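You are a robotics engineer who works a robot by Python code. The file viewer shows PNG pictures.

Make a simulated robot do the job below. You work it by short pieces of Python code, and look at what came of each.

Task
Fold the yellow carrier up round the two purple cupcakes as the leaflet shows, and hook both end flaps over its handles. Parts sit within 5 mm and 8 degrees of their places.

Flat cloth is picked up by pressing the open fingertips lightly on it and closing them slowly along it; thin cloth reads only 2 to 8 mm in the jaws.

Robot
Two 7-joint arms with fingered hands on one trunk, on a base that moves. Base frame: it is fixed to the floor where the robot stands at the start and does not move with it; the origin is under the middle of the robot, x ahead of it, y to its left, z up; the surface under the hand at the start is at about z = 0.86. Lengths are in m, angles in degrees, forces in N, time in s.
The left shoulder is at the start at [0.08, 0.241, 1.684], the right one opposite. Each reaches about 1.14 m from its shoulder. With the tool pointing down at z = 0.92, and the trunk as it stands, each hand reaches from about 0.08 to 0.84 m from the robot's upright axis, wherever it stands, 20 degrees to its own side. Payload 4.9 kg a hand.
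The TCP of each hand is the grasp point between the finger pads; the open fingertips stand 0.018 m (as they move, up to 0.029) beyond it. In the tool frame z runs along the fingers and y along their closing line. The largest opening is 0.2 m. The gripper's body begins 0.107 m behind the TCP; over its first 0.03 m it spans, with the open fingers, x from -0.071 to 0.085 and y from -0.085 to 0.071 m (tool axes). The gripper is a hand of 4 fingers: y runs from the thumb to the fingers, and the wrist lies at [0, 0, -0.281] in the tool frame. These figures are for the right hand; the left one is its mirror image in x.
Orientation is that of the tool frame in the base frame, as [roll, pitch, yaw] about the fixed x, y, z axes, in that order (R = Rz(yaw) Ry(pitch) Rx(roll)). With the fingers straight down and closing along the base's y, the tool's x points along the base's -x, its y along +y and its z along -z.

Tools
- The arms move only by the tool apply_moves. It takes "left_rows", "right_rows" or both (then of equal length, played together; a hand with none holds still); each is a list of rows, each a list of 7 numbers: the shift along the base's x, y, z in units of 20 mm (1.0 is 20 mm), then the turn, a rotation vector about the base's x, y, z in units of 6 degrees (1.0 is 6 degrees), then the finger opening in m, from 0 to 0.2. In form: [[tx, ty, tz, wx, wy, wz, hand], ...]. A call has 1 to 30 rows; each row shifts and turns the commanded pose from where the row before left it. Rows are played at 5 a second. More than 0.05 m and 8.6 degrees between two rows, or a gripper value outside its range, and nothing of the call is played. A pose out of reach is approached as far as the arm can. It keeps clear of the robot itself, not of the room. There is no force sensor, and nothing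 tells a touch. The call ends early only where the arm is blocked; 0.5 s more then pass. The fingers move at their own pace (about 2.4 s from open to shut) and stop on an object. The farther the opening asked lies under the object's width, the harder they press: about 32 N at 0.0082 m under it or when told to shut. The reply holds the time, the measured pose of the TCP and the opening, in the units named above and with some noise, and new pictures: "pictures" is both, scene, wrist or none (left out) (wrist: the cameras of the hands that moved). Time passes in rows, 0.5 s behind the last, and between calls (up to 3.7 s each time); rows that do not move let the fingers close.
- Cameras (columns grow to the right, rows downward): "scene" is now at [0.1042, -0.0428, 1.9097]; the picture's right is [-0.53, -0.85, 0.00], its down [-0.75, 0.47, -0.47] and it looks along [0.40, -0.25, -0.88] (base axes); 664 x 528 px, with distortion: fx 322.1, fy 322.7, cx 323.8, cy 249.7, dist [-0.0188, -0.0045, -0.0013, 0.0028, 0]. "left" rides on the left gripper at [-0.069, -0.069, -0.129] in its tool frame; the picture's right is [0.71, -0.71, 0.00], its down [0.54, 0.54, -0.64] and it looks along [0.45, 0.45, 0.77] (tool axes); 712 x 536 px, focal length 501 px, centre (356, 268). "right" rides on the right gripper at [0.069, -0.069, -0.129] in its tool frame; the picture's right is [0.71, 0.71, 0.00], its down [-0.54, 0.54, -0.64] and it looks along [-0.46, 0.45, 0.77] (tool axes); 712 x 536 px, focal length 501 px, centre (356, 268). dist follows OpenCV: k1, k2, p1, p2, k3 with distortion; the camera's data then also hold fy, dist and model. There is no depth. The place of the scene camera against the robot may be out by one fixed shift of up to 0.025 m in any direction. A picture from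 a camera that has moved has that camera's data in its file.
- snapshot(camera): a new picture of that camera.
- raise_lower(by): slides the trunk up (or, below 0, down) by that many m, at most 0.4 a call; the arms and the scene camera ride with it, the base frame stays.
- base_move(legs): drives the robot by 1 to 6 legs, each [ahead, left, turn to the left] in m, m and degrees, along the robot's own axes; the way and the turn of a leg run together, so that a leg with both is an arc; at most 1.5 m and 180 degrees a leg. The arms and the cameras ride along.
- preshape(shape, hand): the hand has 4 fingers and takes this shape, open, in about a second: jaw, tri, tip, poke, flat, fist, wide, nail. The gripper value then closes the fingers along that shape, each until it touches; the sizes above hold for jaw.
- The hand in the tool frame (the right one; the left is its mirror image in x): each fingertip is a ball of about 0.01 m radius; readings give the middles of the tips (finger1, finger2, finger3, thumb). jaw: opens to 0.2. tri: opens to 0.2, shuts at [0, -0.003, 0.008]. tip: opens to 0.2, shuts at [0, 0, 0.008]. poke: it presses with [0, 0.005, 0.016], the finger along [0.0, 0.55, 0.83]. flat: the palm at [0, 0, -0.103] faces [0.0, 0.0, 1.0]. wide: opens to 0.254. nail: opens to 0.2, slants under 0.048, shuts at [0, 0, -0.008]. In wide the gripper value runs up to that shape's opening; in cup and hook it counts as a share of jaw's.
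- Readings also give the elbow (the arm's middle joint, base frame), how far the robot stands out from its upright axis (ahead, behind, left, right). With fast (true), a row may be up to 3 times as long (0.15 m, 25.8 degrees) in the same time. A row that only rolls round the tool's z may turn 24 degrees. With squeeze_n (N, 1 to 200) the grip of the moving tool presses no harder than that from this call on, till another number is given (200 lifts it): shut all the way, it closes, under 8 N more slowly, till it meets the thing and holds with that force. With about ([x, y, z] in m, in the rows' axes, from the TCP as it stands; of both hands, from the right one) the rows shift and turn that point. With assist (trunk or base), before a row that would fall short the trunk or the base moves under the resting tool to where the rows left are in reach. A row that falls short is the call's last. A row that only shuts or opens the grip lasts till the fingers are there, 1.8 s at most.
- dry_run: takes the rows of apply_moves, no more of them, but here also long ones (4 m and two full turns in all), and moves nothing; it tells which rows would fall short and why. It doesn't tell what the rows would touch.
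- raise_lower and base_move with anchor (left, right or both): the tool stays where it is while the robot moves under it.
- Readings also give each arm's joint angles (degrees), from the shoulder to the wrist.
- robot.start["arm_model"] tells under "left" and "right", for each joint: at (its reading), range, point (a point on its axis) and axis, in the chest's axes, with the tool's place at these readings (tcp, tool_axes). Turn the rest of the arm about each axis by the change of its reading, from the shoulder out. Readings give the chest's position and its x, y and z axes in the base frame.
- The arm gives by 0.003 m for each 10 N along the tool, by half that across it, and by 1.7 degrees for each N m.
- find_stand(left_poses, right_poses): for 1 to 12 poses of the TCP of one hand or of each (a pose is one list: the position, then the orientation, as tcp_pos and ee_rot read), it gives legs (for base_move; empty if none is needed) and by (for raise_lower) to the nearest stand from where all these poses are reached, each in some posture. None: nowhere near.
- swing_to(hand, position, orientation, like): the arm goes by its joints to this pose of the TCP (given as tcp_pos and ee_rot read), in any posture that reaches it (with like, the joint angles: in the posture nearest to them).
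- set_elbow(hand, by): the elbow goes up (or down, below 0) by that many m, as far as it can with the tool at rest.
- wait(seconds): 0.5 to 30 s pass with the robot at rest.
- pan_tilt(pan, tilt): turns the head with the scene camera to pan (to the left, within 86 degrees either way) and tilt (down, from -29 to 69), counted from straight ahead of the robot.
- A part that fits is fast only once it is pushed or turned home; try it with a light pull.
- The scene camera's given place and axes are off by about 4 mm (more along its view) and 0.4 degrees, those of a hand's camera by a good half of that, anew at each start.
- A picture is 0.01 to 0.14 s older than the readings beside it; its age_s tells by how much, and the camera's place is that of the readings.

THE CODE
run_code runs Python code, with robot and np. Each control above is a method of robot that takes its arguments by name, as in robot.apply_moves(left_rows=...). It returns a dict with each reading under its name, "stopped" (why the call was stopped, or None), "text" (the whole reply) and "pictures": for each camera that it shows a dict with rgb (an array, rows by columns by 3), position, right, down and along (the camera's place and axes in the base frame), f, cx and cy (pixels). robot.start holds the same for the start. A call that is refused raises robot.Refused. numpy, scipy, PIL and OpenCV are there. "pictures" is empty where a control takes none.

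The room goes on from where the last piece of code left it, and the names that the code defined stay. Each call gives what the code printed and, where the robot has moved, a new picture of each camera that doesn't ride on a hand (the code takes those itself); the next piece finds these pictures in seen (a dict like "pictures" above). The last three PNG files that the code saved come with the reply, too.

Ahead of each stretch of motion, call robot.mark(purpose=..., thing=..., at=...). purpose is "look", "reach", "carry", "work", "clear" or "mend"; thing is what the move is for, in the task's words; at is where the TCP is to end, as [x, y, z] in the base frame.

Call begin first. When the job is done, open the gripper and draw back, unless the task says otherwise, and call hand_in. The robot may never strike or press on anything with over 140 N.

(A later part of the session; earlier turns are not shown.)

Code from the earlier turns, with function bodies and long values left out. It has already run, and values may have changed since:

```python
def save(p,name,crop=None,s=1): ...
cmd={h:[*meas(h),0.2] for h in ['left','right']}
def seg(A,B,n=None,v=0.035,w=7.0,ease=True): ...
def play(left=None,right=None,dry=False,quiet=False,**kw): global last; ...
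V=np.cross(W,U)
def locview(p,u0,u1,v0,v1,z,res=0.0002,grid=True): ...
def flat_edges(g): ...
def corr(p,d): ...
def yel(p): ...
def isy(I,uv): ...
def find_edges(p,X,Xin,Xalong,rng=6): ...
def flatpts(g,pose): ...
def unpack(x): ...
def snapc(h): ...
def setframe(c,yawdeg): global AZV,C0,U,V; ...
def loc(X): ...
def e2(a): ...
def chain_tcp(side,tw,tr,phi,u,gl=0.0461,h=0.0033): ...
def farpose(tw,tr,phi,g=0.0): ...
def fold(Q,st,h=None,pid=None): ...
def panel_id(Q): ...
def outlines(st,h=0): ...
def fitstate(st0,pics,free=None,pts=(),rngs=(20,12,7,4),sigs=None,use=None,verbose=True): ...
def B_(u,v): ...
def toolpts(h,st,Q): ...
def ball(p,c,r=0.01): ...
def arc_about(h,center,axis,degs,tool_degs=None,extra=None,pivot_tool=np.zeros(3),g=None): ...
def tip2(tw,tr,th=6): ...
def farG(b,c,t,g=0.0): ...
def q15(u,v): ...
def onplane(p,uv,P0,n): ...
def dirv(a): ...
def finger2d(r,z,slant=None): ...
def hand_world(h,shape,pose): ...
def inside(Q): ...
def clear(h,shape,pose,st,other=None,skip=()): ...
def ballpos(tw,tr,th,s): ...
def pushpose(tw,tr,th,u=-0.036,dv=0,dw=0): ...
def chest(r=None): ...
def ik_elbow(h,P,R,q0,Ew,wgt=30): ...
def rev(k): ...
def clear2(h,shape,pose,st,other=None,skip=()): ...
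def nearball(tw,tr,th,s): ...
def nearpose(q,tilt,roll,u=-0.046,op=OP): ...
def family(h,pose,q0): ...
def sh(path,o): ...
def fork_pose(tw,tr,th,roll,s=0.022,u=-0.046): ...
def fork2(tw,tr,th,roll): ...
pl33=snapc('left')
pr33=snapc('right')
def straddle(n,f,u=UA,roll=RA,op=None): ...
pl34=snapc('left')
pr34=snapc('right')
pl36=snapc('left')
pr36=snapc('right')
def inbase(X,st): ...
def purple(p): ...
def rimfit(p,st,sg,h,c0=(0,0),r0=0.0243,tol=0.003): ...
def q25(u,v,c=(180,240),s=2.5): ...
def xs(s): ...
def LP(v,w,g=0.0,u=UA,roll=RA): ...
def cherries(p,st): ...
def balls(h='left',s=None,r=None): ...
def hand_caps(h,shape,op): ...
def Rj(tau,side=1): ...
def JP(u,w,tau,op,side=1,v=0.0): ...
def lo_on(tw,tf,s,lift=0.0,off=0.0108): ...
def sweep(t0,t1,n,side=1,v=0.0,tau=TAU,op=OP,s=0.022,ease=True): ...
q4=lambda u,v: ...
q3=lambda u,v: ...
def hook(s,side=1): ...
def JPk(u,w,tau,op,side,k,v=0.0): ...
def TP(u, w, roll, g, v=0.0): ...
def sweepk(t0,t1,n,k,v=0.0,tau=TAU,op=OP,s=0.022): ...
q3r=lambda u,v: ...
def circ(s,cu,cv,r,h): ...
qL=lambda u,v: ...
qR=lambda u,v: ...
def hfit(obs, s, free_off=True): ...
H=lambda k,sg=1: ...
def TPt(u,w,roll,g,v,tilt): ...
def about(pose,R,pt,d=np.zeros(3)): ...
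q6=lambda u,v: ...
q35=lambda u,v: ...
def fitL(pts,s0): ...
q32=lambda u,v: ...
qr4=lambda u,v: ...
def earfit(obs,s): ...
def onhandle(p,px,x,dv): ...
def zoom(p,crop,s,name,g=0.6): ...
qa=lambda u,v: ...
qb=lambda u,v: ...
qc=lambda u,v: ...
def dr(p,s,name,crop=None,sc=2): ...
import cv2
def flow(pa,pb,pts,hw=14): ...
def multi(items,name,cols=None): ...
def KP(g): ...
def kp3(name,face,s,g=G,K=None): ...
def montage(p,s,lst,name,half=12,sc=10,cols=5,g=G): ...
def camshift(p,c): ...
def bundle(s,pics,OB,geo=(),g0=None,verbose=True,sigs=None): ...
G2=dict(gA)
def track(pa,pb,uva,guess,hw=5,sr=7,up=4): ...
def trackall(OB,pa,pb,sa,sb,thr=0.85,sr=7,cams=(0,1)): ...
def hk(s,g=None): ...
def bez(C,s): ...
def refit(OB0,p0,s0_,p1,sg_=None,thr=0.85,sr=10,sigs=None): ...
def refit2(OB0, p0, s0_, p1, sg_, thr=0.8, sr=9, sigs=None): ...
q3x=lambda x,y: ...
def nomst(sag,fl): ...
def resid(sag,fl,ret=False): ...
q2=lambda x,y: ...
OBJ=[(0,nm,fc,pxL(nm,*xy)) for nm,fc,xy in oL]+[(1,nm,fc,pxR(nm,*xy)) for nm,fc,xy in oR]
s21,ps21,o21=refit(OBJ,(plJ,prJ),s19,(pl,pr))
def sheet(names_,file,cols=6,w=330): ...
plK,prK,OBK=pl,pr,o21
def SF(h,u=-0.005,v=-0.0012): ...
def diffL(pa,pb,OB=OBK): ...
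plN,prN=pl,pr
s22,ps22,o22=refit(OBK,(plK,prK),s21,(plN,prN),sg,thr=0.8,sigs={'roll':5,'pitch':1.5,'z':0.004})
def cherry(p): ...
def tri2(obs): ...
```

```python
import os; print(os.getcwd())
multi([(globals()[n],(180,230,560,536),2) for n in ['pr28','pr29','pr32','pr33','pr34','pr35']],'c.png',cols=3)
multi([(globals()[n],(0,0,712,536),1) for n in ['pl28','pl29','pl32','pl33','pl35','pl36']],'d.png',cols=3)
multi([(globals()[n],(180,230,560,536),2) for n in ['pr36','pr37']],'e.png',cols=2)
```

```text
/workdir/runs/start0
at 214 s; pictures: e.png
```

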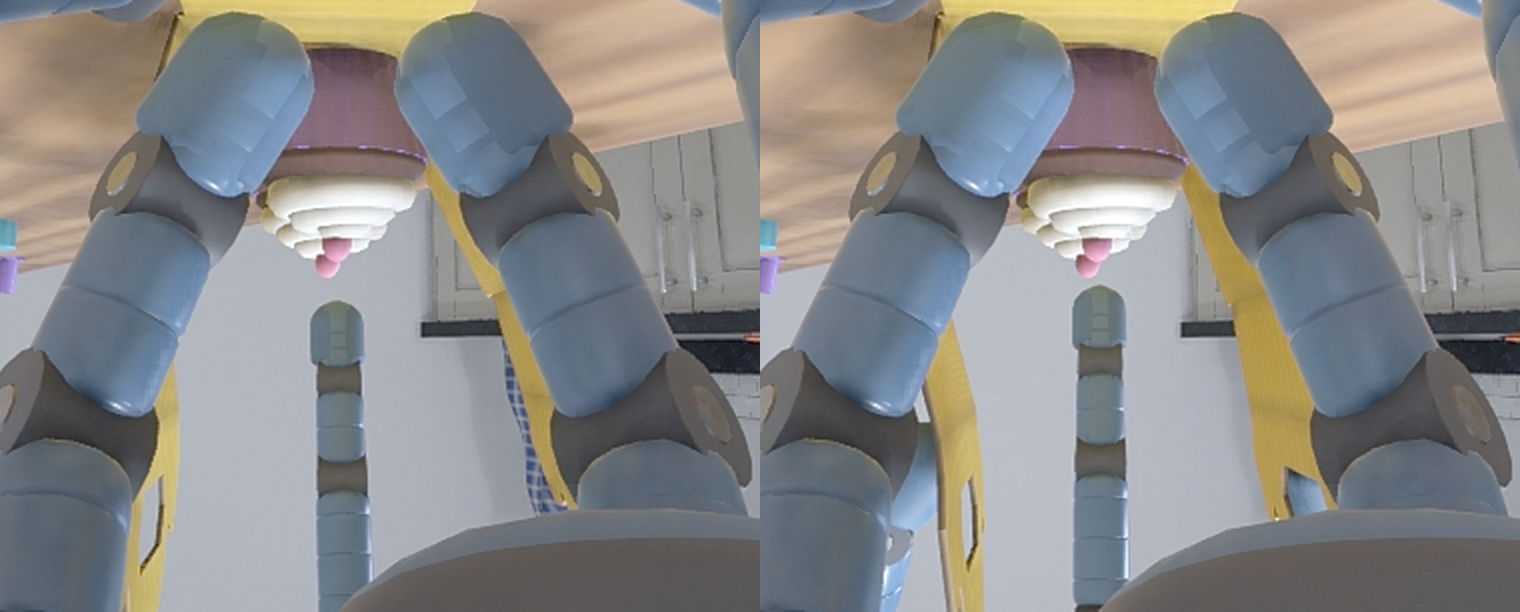

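View /workdir/runs/start0/c.png

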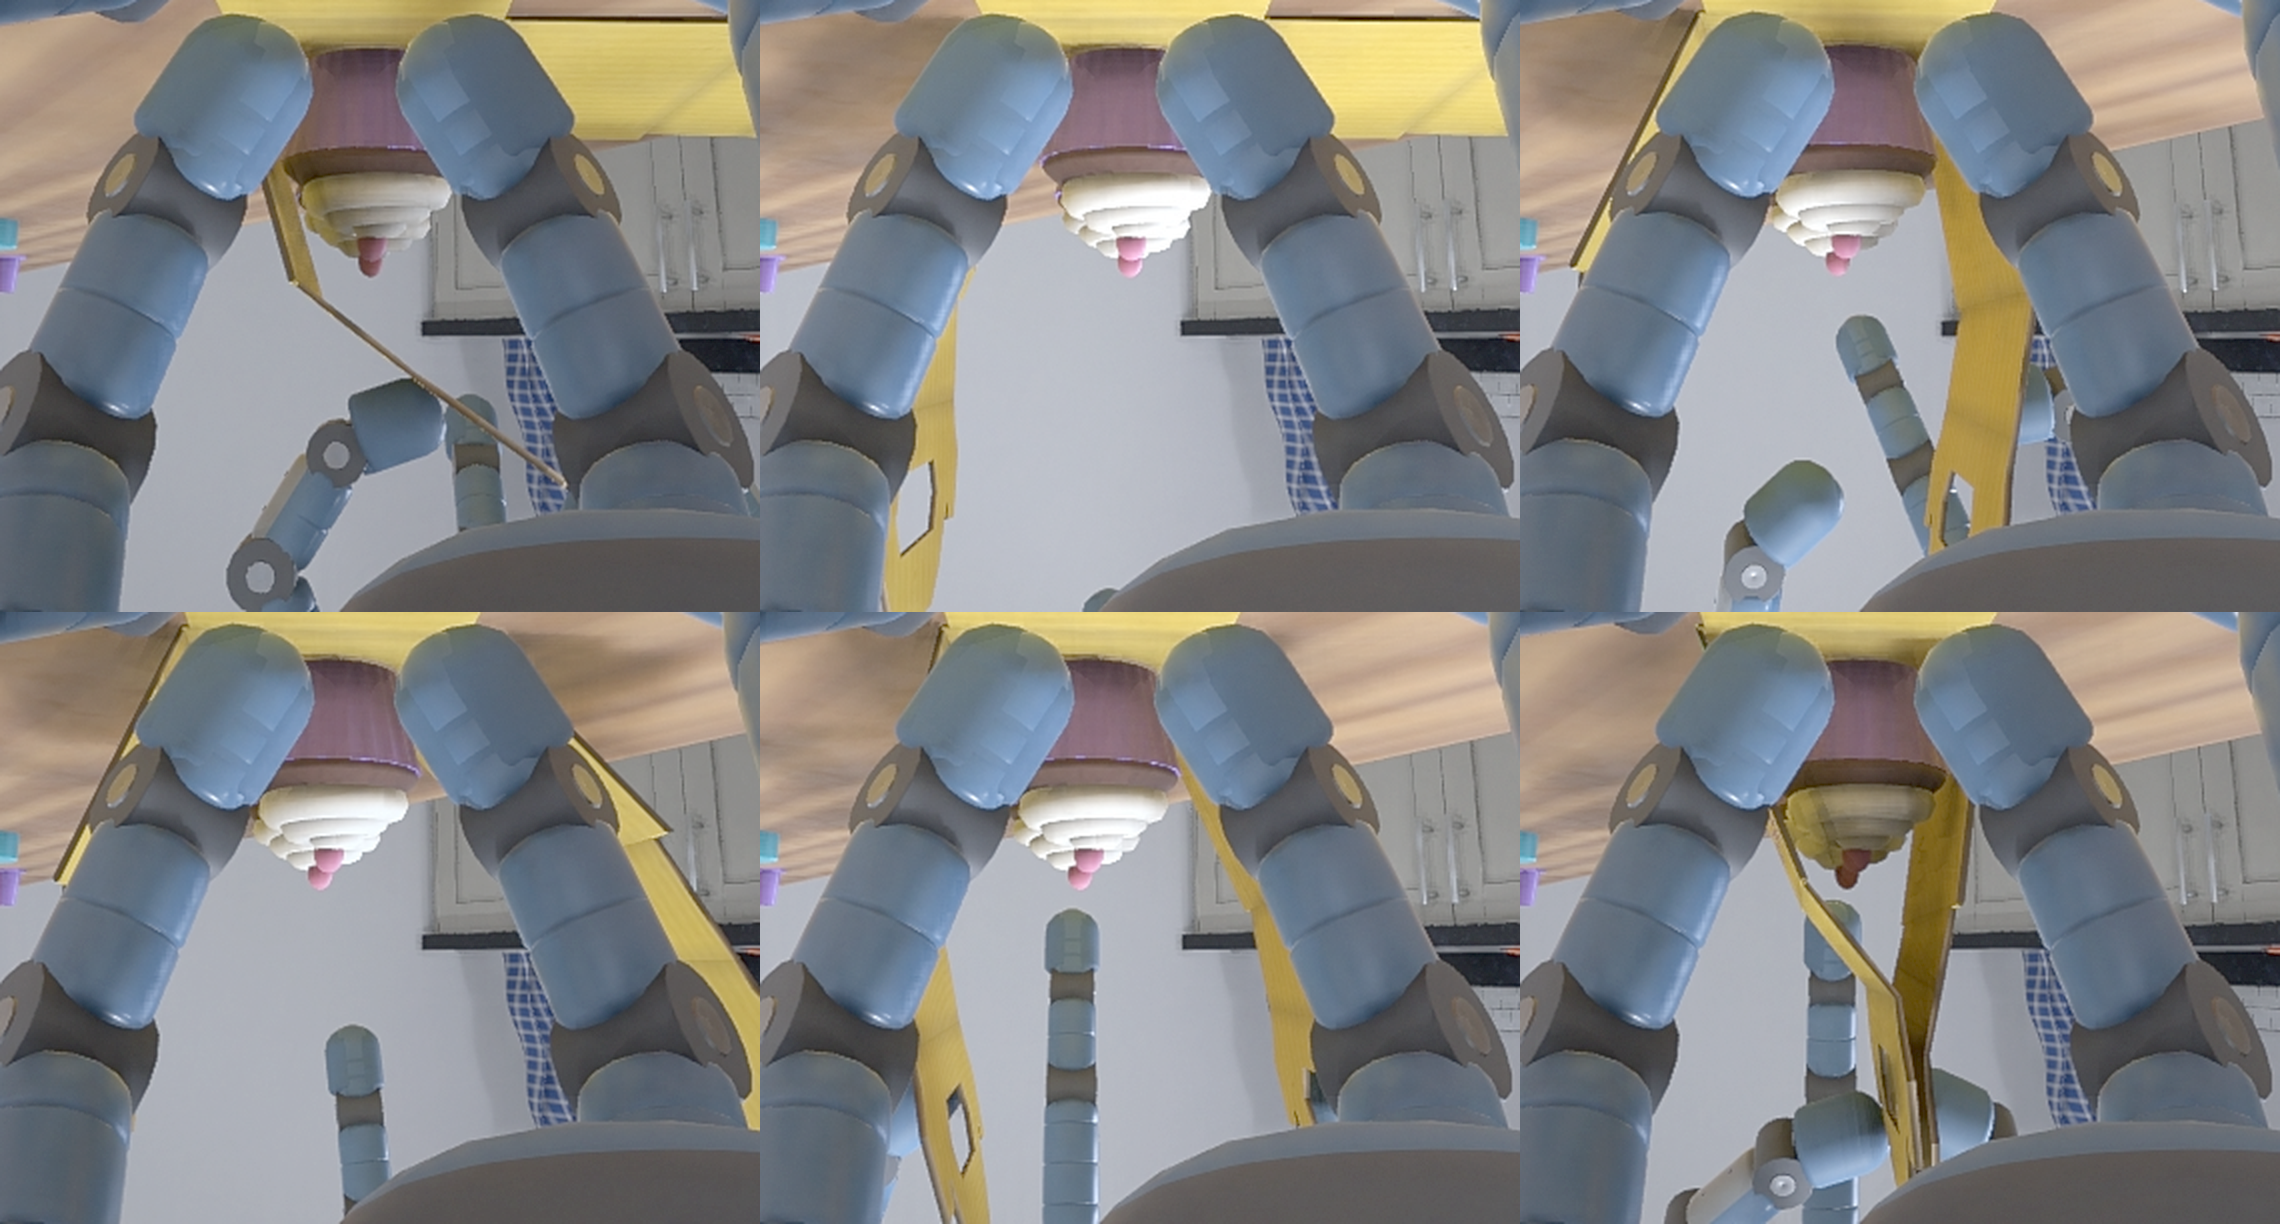

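View /workdir/runs/start0/d.png

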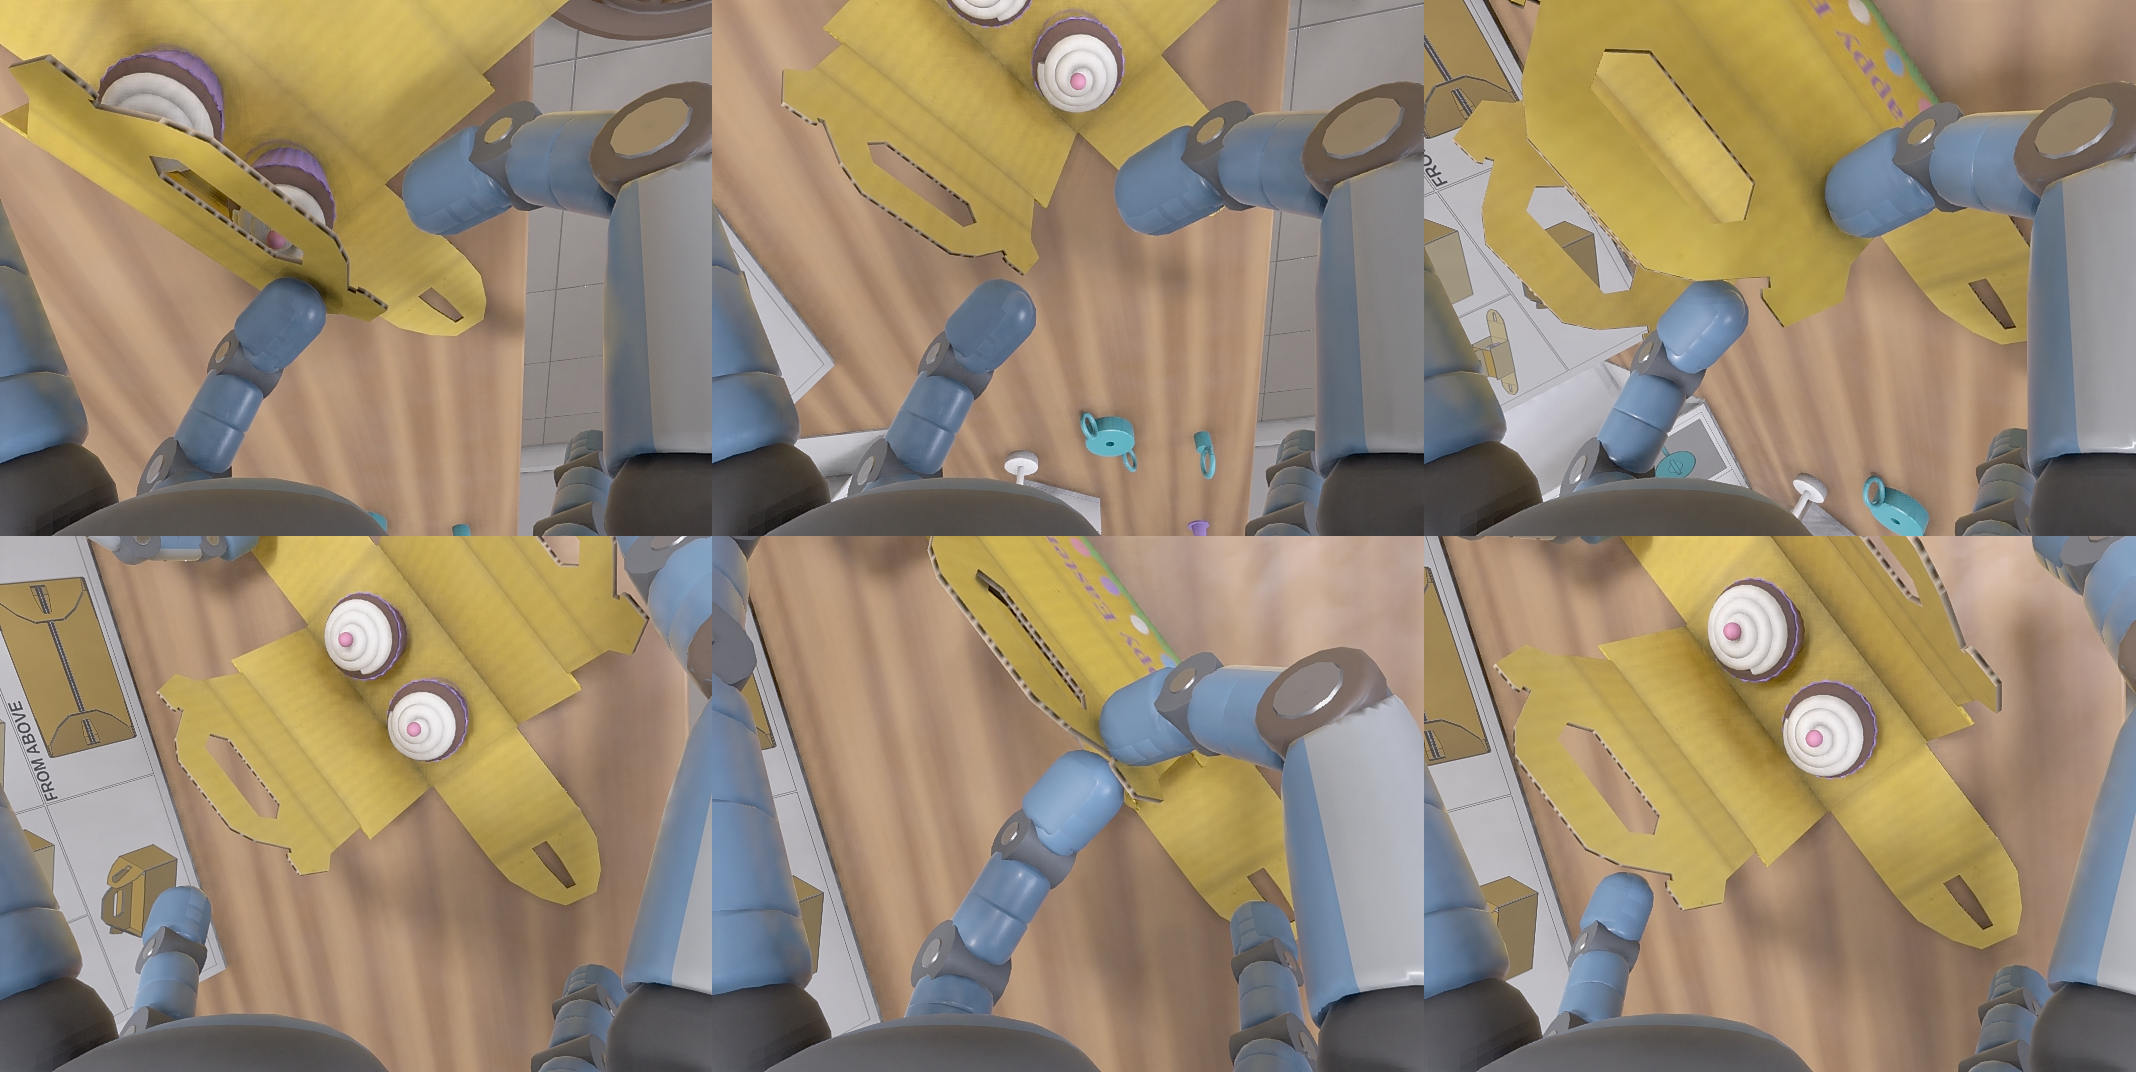

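```python
A=tuple(cmd['right']); B=SF(0.124,v=0.006); Cc=SF(0.160,u=0.012,v=0.008)
path=seg(A,B,n=4,ease=False)+seg(B,Cc,n=3)
robot.mark(purpose='mend',thing='yellow carrier',at=[float(x) for x in Cc[0]])
r=play(right=path)
pl=snapc('left'); pr=snapc('right'); plO,prO=pl,pr
diffL(plK,plO)
save(pl,'l.png',s=2); save(pr,'r.png',s=2)
```

```text
right tcp [ 0.5455 -0.5601  0.9622] err mm [-1.9  0.6 -0. ] rot err [ 0.1  0.1 -0. ] grip 0.0287 q [66.9, 36.8, -96.8, 97.0, 53.5, -85.7, -161.1]
[('w0LN', [1.9, -2.4], 0.94), ('b0LN', [2.0, -2.9], 0.93), ('w1LN', [1.0, -2.6], 0.95), ('r0LN', [0.8, -3.1], 0.98), ('w1RN', [0.4, -4.4], 0.55), ('r0RN', [0.1, -4.6], 0.96), ('r1RN', [-0.8, -4.4], 0.89), ('s1LN', [0.4, -2.4], 0.99), ('s1LF', [0.4, -2.4], 0.96), ('e1LN', [0.2, -2.5], 0.89), ('e1LF', [-7.0, 6.1], 0.53), ('o1RN', [-0.1, -3.9], 0.79), ('f3RN', [1.4, -3.9], 0.82)]
at 216 s; pictures: scene, l.png, r.png
```

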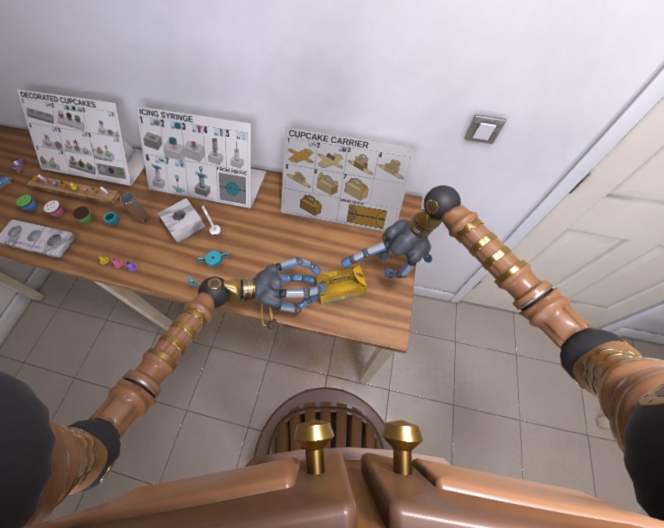

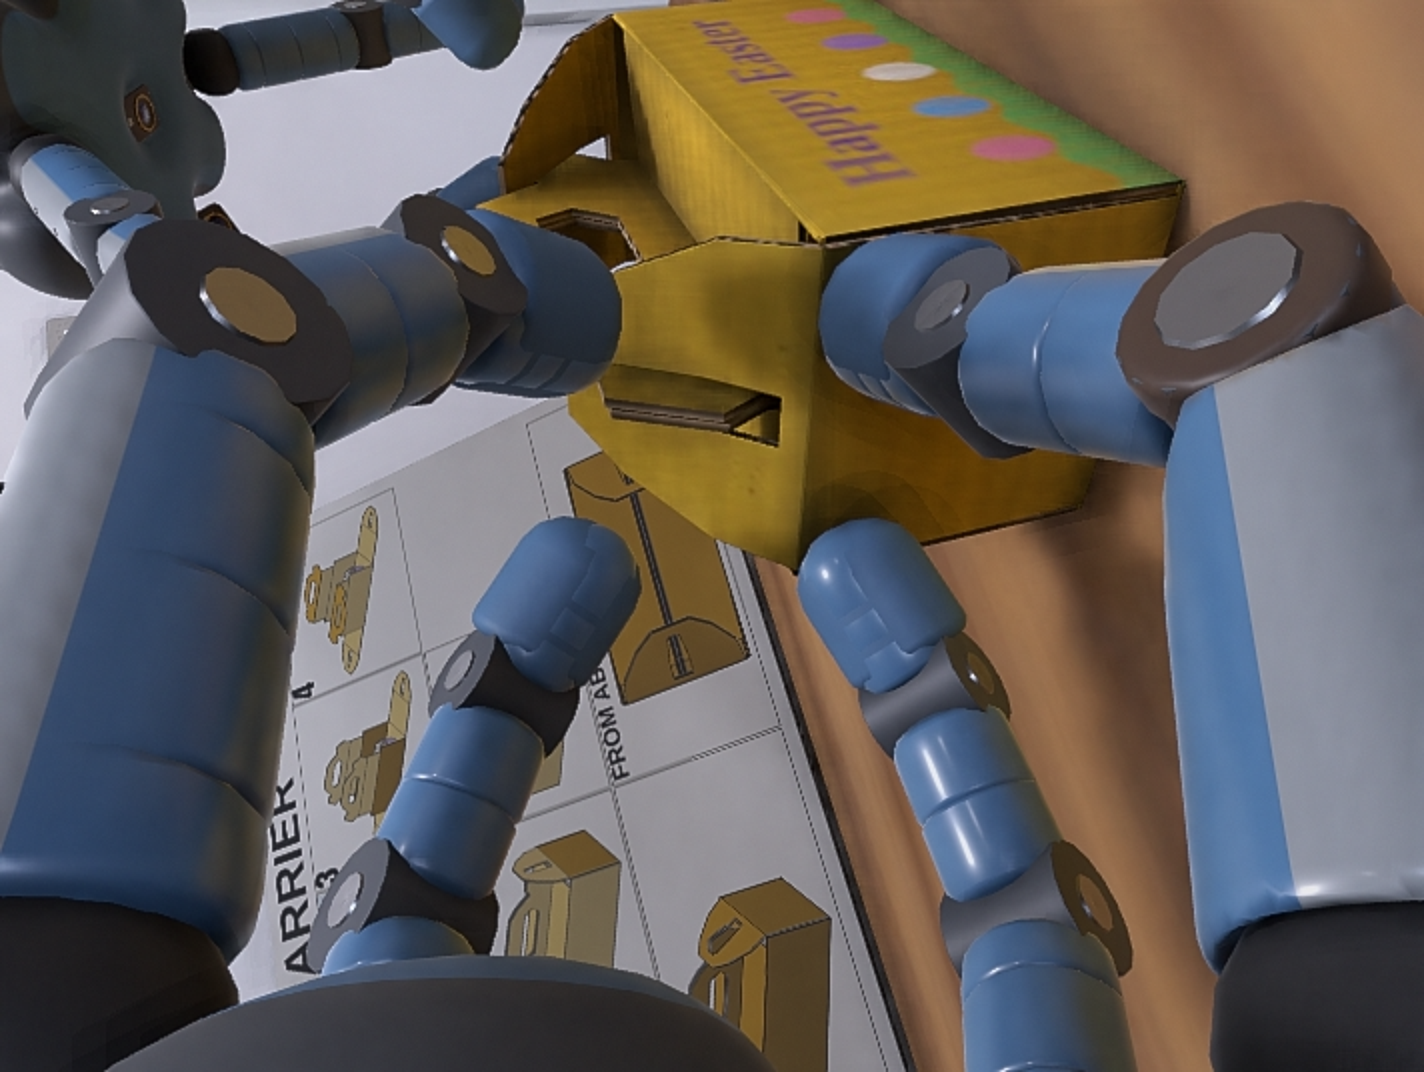

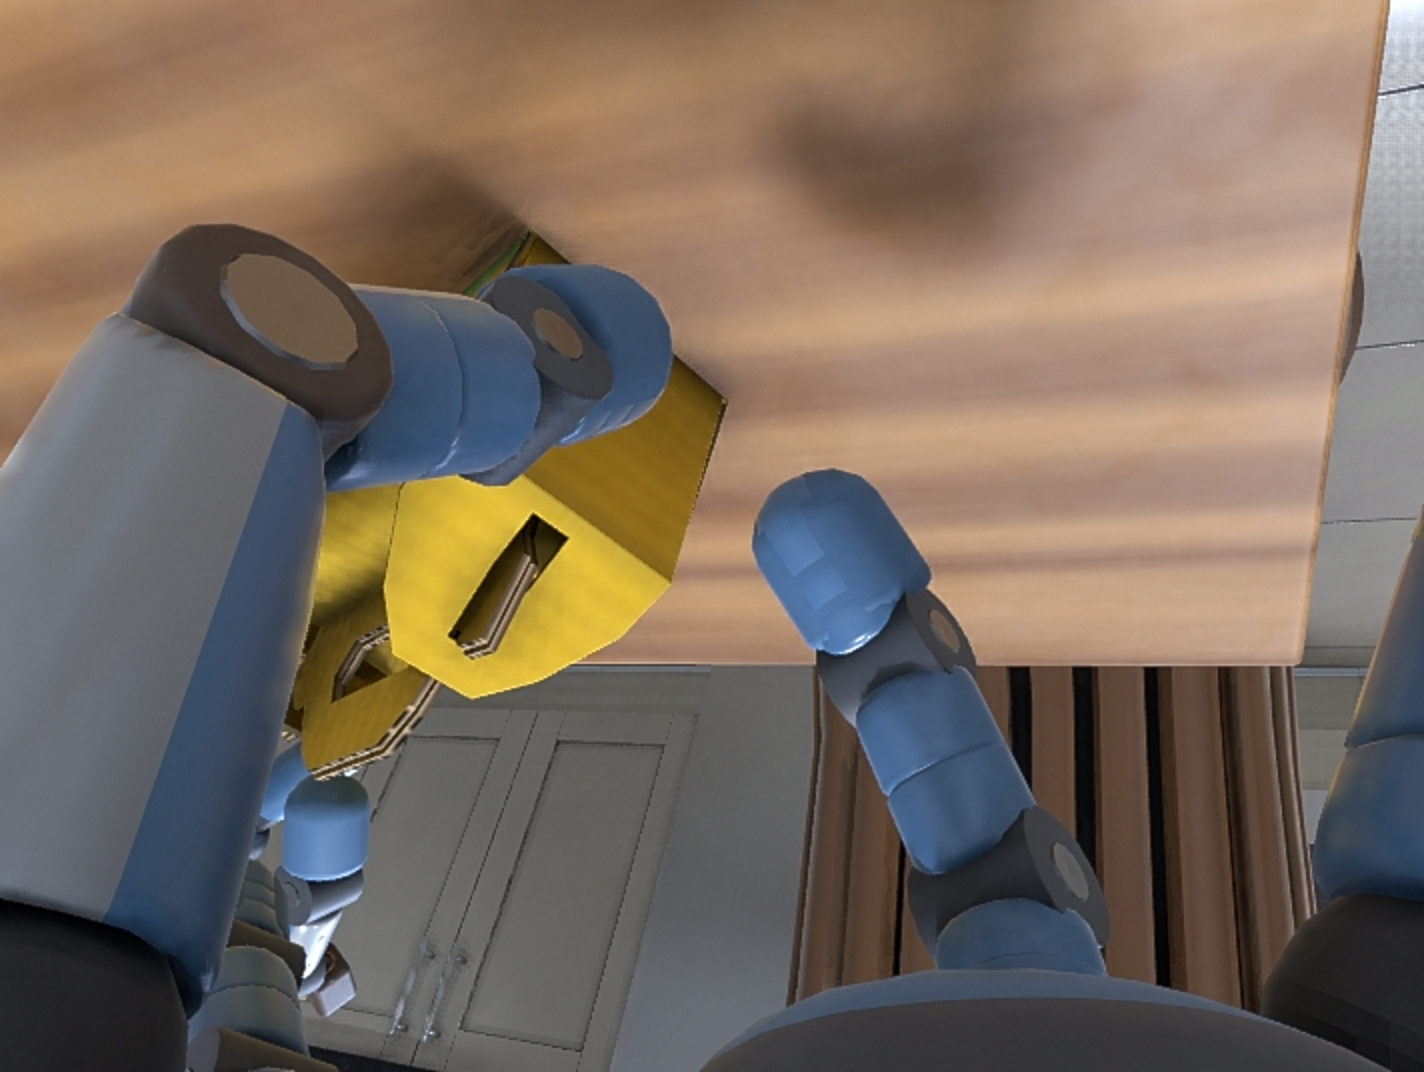

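```python
sg=s22.copy(); sg[:6]=s21[:6]; sg[:3]+=-0.0008*V; sg[6:9]=[89.8,97.5,-92]; sg[9:12]=s21[9:12]; sg[12:16]=[89,43,88.5,43]
lstL=[(a[1],a[2]) for a in OBJ if a[0]==0]; lstR=[(a[1],a[2]) for a in OBJ if a[0]==1]
print(lstL); print(lstR)
o=trackall(OBK,(plK,prK),(plO,prO),s21,sg,thr=0.85,sr=8,cams=(0,))+trackall(o22,(plN,prN),(plO,prO),s22,sg,thr=0.85,sr=8,cams=(1,))
print([(a[0],a[1]) for a in o])
s23,ps23,_=bundle(sg,[plO,prO],o,g0=G2,sigs={'roll':1,'pitch':1,'z':0.002}); hk(s23)
pxL=montage(ps23[0],s23,lstL,'a.png',g=G2,cols=6); pxR=montage(ps23[1],s23,lstR,'b.png',g=G2,cols=6)
```

```text
[('w0LN', -1), ('b0LN', -1), ('w1LN', -1), ('b1LN', -1), ('r0LN', -1), ('w1RN', -1), ('r0RN', -1), ('r1RN', -1), ('f1LN', -1), ('b1LF', -1), ('s1LN', -1), ('s1LF', -1), ('e1LN', -1), ('e1LF', 1), ('o1RN', -1), ('f3RN', 1)]
[('w0RF', -1), ('b0RF', -1), ('b0RN', -1), ('f1RN', -1), ('f3RN', -1), ('f3RF', -1), ('s1RF', -1), ('s1RN', -1), ('e2RF', -1), ('e2RN', 1), ('e1RF', -1), ('e1RN', 1), ('h2RF', -1), ('h2LF', -1), ('h2RN', 1), ('r1LF', -1)]
[(0, 'w0LN'), (0, 'b0LN'), (0, 'w1LN'), (0, 'r0LN'), (0, 'r0RN'), (0, 'r1RN'), (0, 's1LN'), (0, 's1LF'), (0, 'e1LN'), (1, 'b0RN'), (1, 'f1RN'), (1, 'f3RN'), (1, 's1RF'), (1, 's1RN'), (1, 'e1RF')]
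{'x': (0.5026, 0.0014), 'y': (-0.4215, 0.0014), 'z': (0.8585, 0.0012), 'yaw': (-77.2, 0.3), 'roll': (-0.1, 0.4), 'pitch': (0.1, 0.3), 'Fw': (88.9, 2.5), 'Fr': (98.9, 2.6), 'Fh': (-92.5, 9.5), 'Nw': (91.4, 0.5), 'Nr': (94.0, 0.5), 'Nh': (-98.9, 1.2), 'Rw': (88.9, 0.9), 'Rf': (44.0, 2.0), 'Lw': (89.1, 0.7), 'Lf': (38.5, 6.5)}
cams [array([-0.2,  0.4,  0.4]), array([ 0.3, -0.4,  0.2])] {}
[('f1RN', [1.5, -1.2])] rms 0.49181156251096786
crease F,N [ 3.5 61.3] [-0.5 62.7] bar F,N [ -0.8 107.1] [ -3.3 108.6] roof sag F,N 7.8 5.4
R hinge [71.5 66.9] [('e3F', np.float64(39.9), np.float64(3.0)), ('h1F', np.float64(58.9), np.float64(-0.6)), ('e3N', np.float64(41.1), np.float64(4.0)), ('h1N', np.float64(60.0), np.float64(0.5))]
L hinge [-71.2  66.9] [('e3F', np.float64(39.9), np.float64(-0.5)), ('h1F', np.float64(58.4), np.float64(-5.8)), ('e3N', np.float64(41.1), np.float64(0.4)), ('h1N', np.float64(59.6), np.float64(-4.9))]
at 216 s; pictures: a.png, b.png
```

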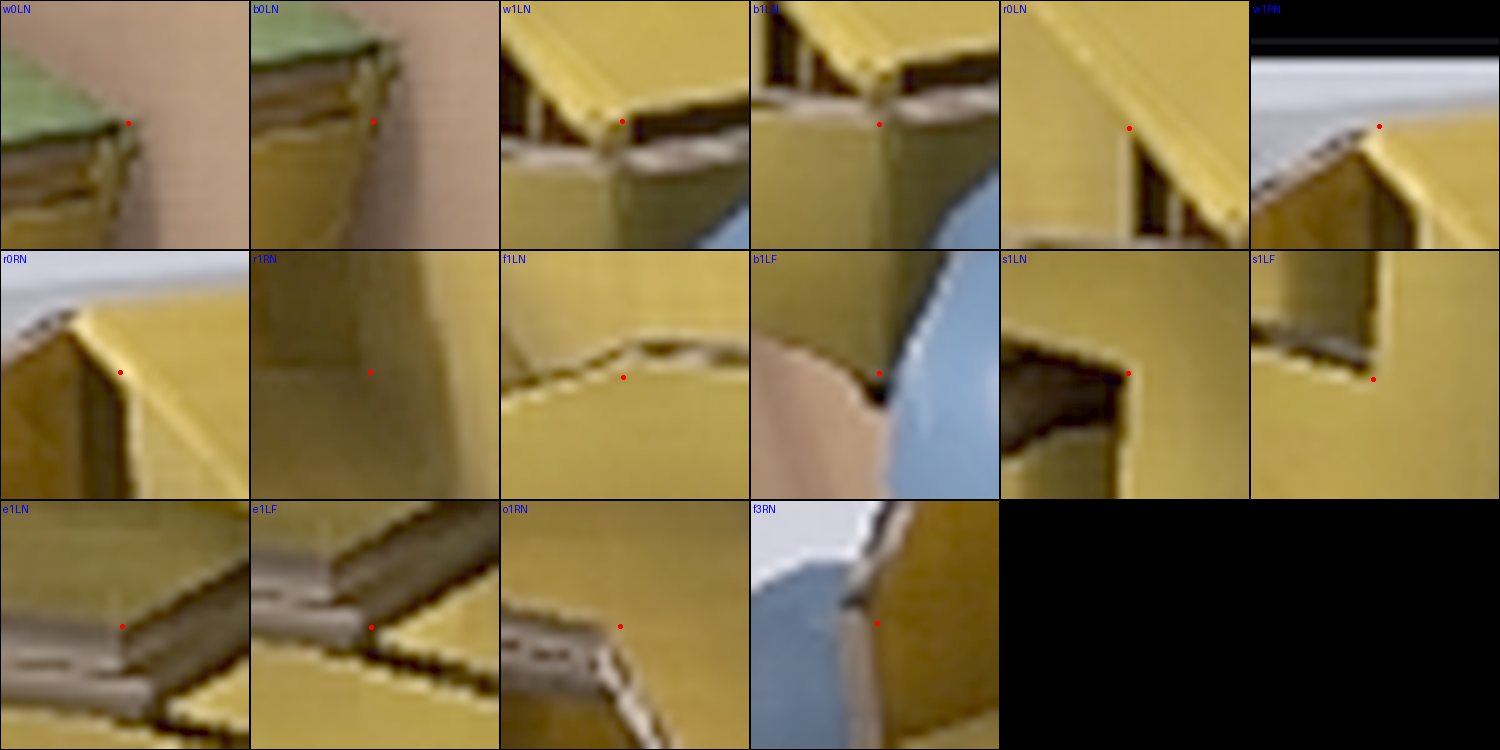

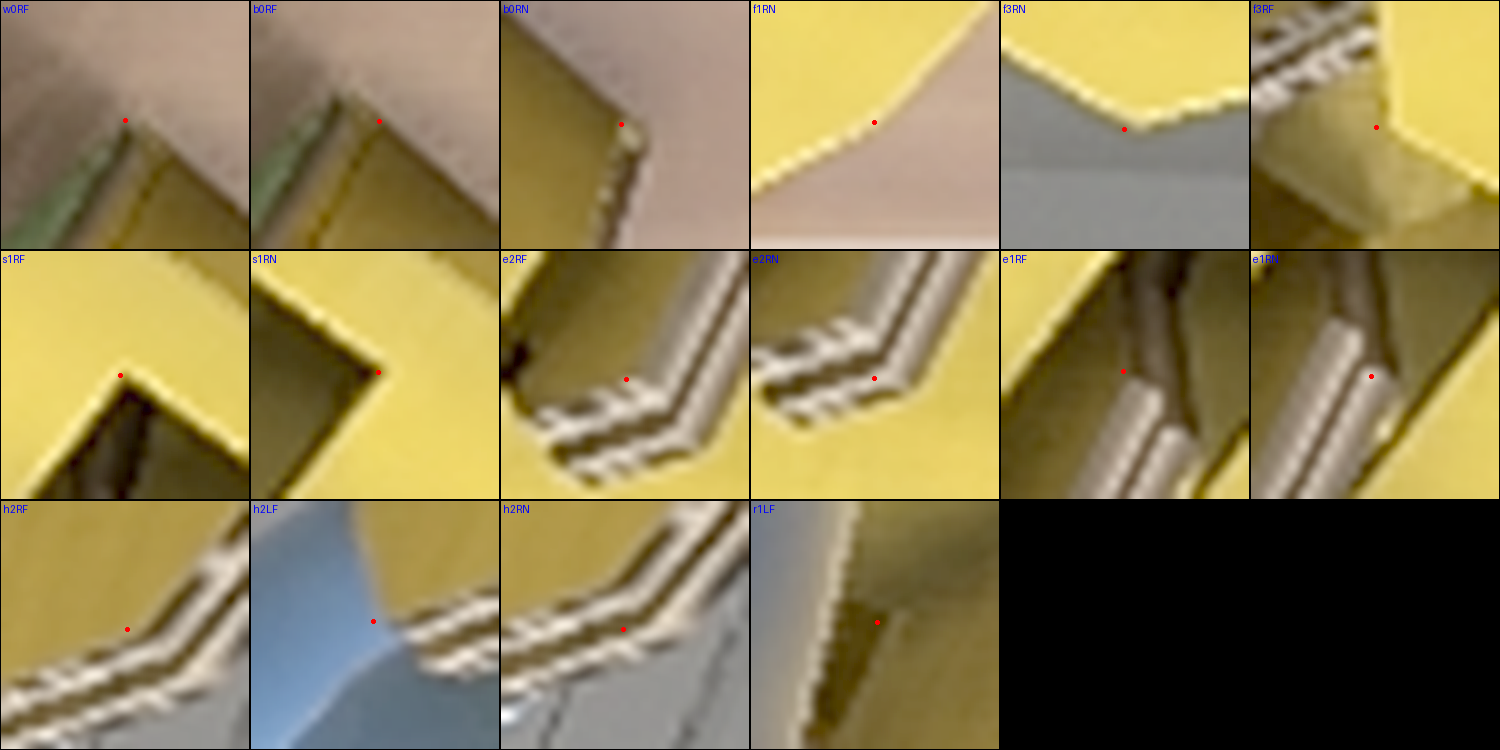

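```python
OBO=[a for a in o if a[0]==0]
OBO+=[(0,'b1LN',-1,pxL('b1LN',880,112)),(0,'f1LN',-1,pxL('f1LN',630,358)),(0,'e1LF',1,pxL('e1LF',368,630)),(0,'o1RN',-1,pxL('o1RN',605,625)),(0,'f3RN',1,pxL('f3RN',872,607)),(0,'w1RN',-1,pxL('w1RN',1374,132))]
OBO+=[(1,'w0RF',-1,pxR('w0RF',126,126)),(1,'b0RF',-1,pxR('b0RF',385,125)),(1,'b0RN',-1,pxR('b0RN',624,124)),(1,'f1RN',-1,pxR('f1RN',880,126)),(1,'f3RN',-1,pxR('f3RN',1138,130)),(1,'f3RF',-1,pxR('f3RF',1390,130)),
      (1,'s1RF',-1,pxR('s1RF',127,378)),(1,'s1RN',-1,pxR('s1RN',380,374)),(1,'e2RF',-1,pxR('e2RF',634,380)),(1,'e2RN',1,pxR('e2RN',908,388)),(1,'e1RF',-1,pxR('e1RF',1135,378)),(1,'e1RN',1,pxR('e1RN',1398,385)),
      (1,'h2RF',-1,pxR('h2RF',140,640)),(1,'h2RN',1,pxR('h2RN',665,635)),(1,'r1LF',-1,pxR('r1LF',890,610))]
s23,ps23,_=bundle(s23,[plO,prO],OBO,g0=G2,sigs={'roll':1,'pitch':1,'z':0.002}); hk(s23)
zoom(prO,(200,240,320,360),9,'a.png'); zoom(plO,(270,150,420,250),8,'b.png')
```

```text
{'x': (0.5021, 0.0012), 'y': (-0.4212, 0.0012), 'z': (0.8584, 0.001), 'yaw': (-77.1, 0.2), 'roll': (0.2, 0.2), 'pitch': (0.0, 0.2), 'Fw': (88.7, 0.3), 'Fr': (99.0, 0.5), 'Fh': (-92.5, 0.7), 'Nw': (91.6, 0.2), 'Nr': (93.9, 0.4), 'Nh': (-100.6, 0.6), 'Rw': (89.0, 0.3), 'Rf': (44.1, 0.7), 'Lw': (89.0, 0.3), 'Lf': (40.9, 1.8)}
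cams [array([-0.4,  0.5, -0.2]), array([ 0.4, -0.5,  0.2])] {}
[('o1RN', [1.1, -0.5]), ('f3RN', [-0.1, 1.1]), ('e1RN', [-1.1, -0.3]), ('h2RF', [0.2, -1.1])] rms 0.4759491084188524
crease F,N [ 3.7 61.3] [-0.2 62.6] bar F,N [ -0.6 107.1] [ -4.2 108.4] roof sag F,N 7.8 5.5
R hinge [71.3 66.9] [('e3F', np.float64(39.8), np.float64(3.3)), ('h1F', np.float64(58.8), np.float64(-0.2)), ('e3N', np.float64(40.8), np.float64(4.2)), ('h1N', np.float64(59.7), np.float64(0.7))]
L hinge [-71.3  66.9] [('e3F', np.float64(40.0), np.float64(1.0)), ('h1F', np.float64(58.7), np.float64(-3.5)), ('e3N', np.float64(41.0), np.float64(1.9)), ('h1N', np.float64(59.7), np.float64(-2.7))]
at 216 s; pictures: a.png, b.png
```

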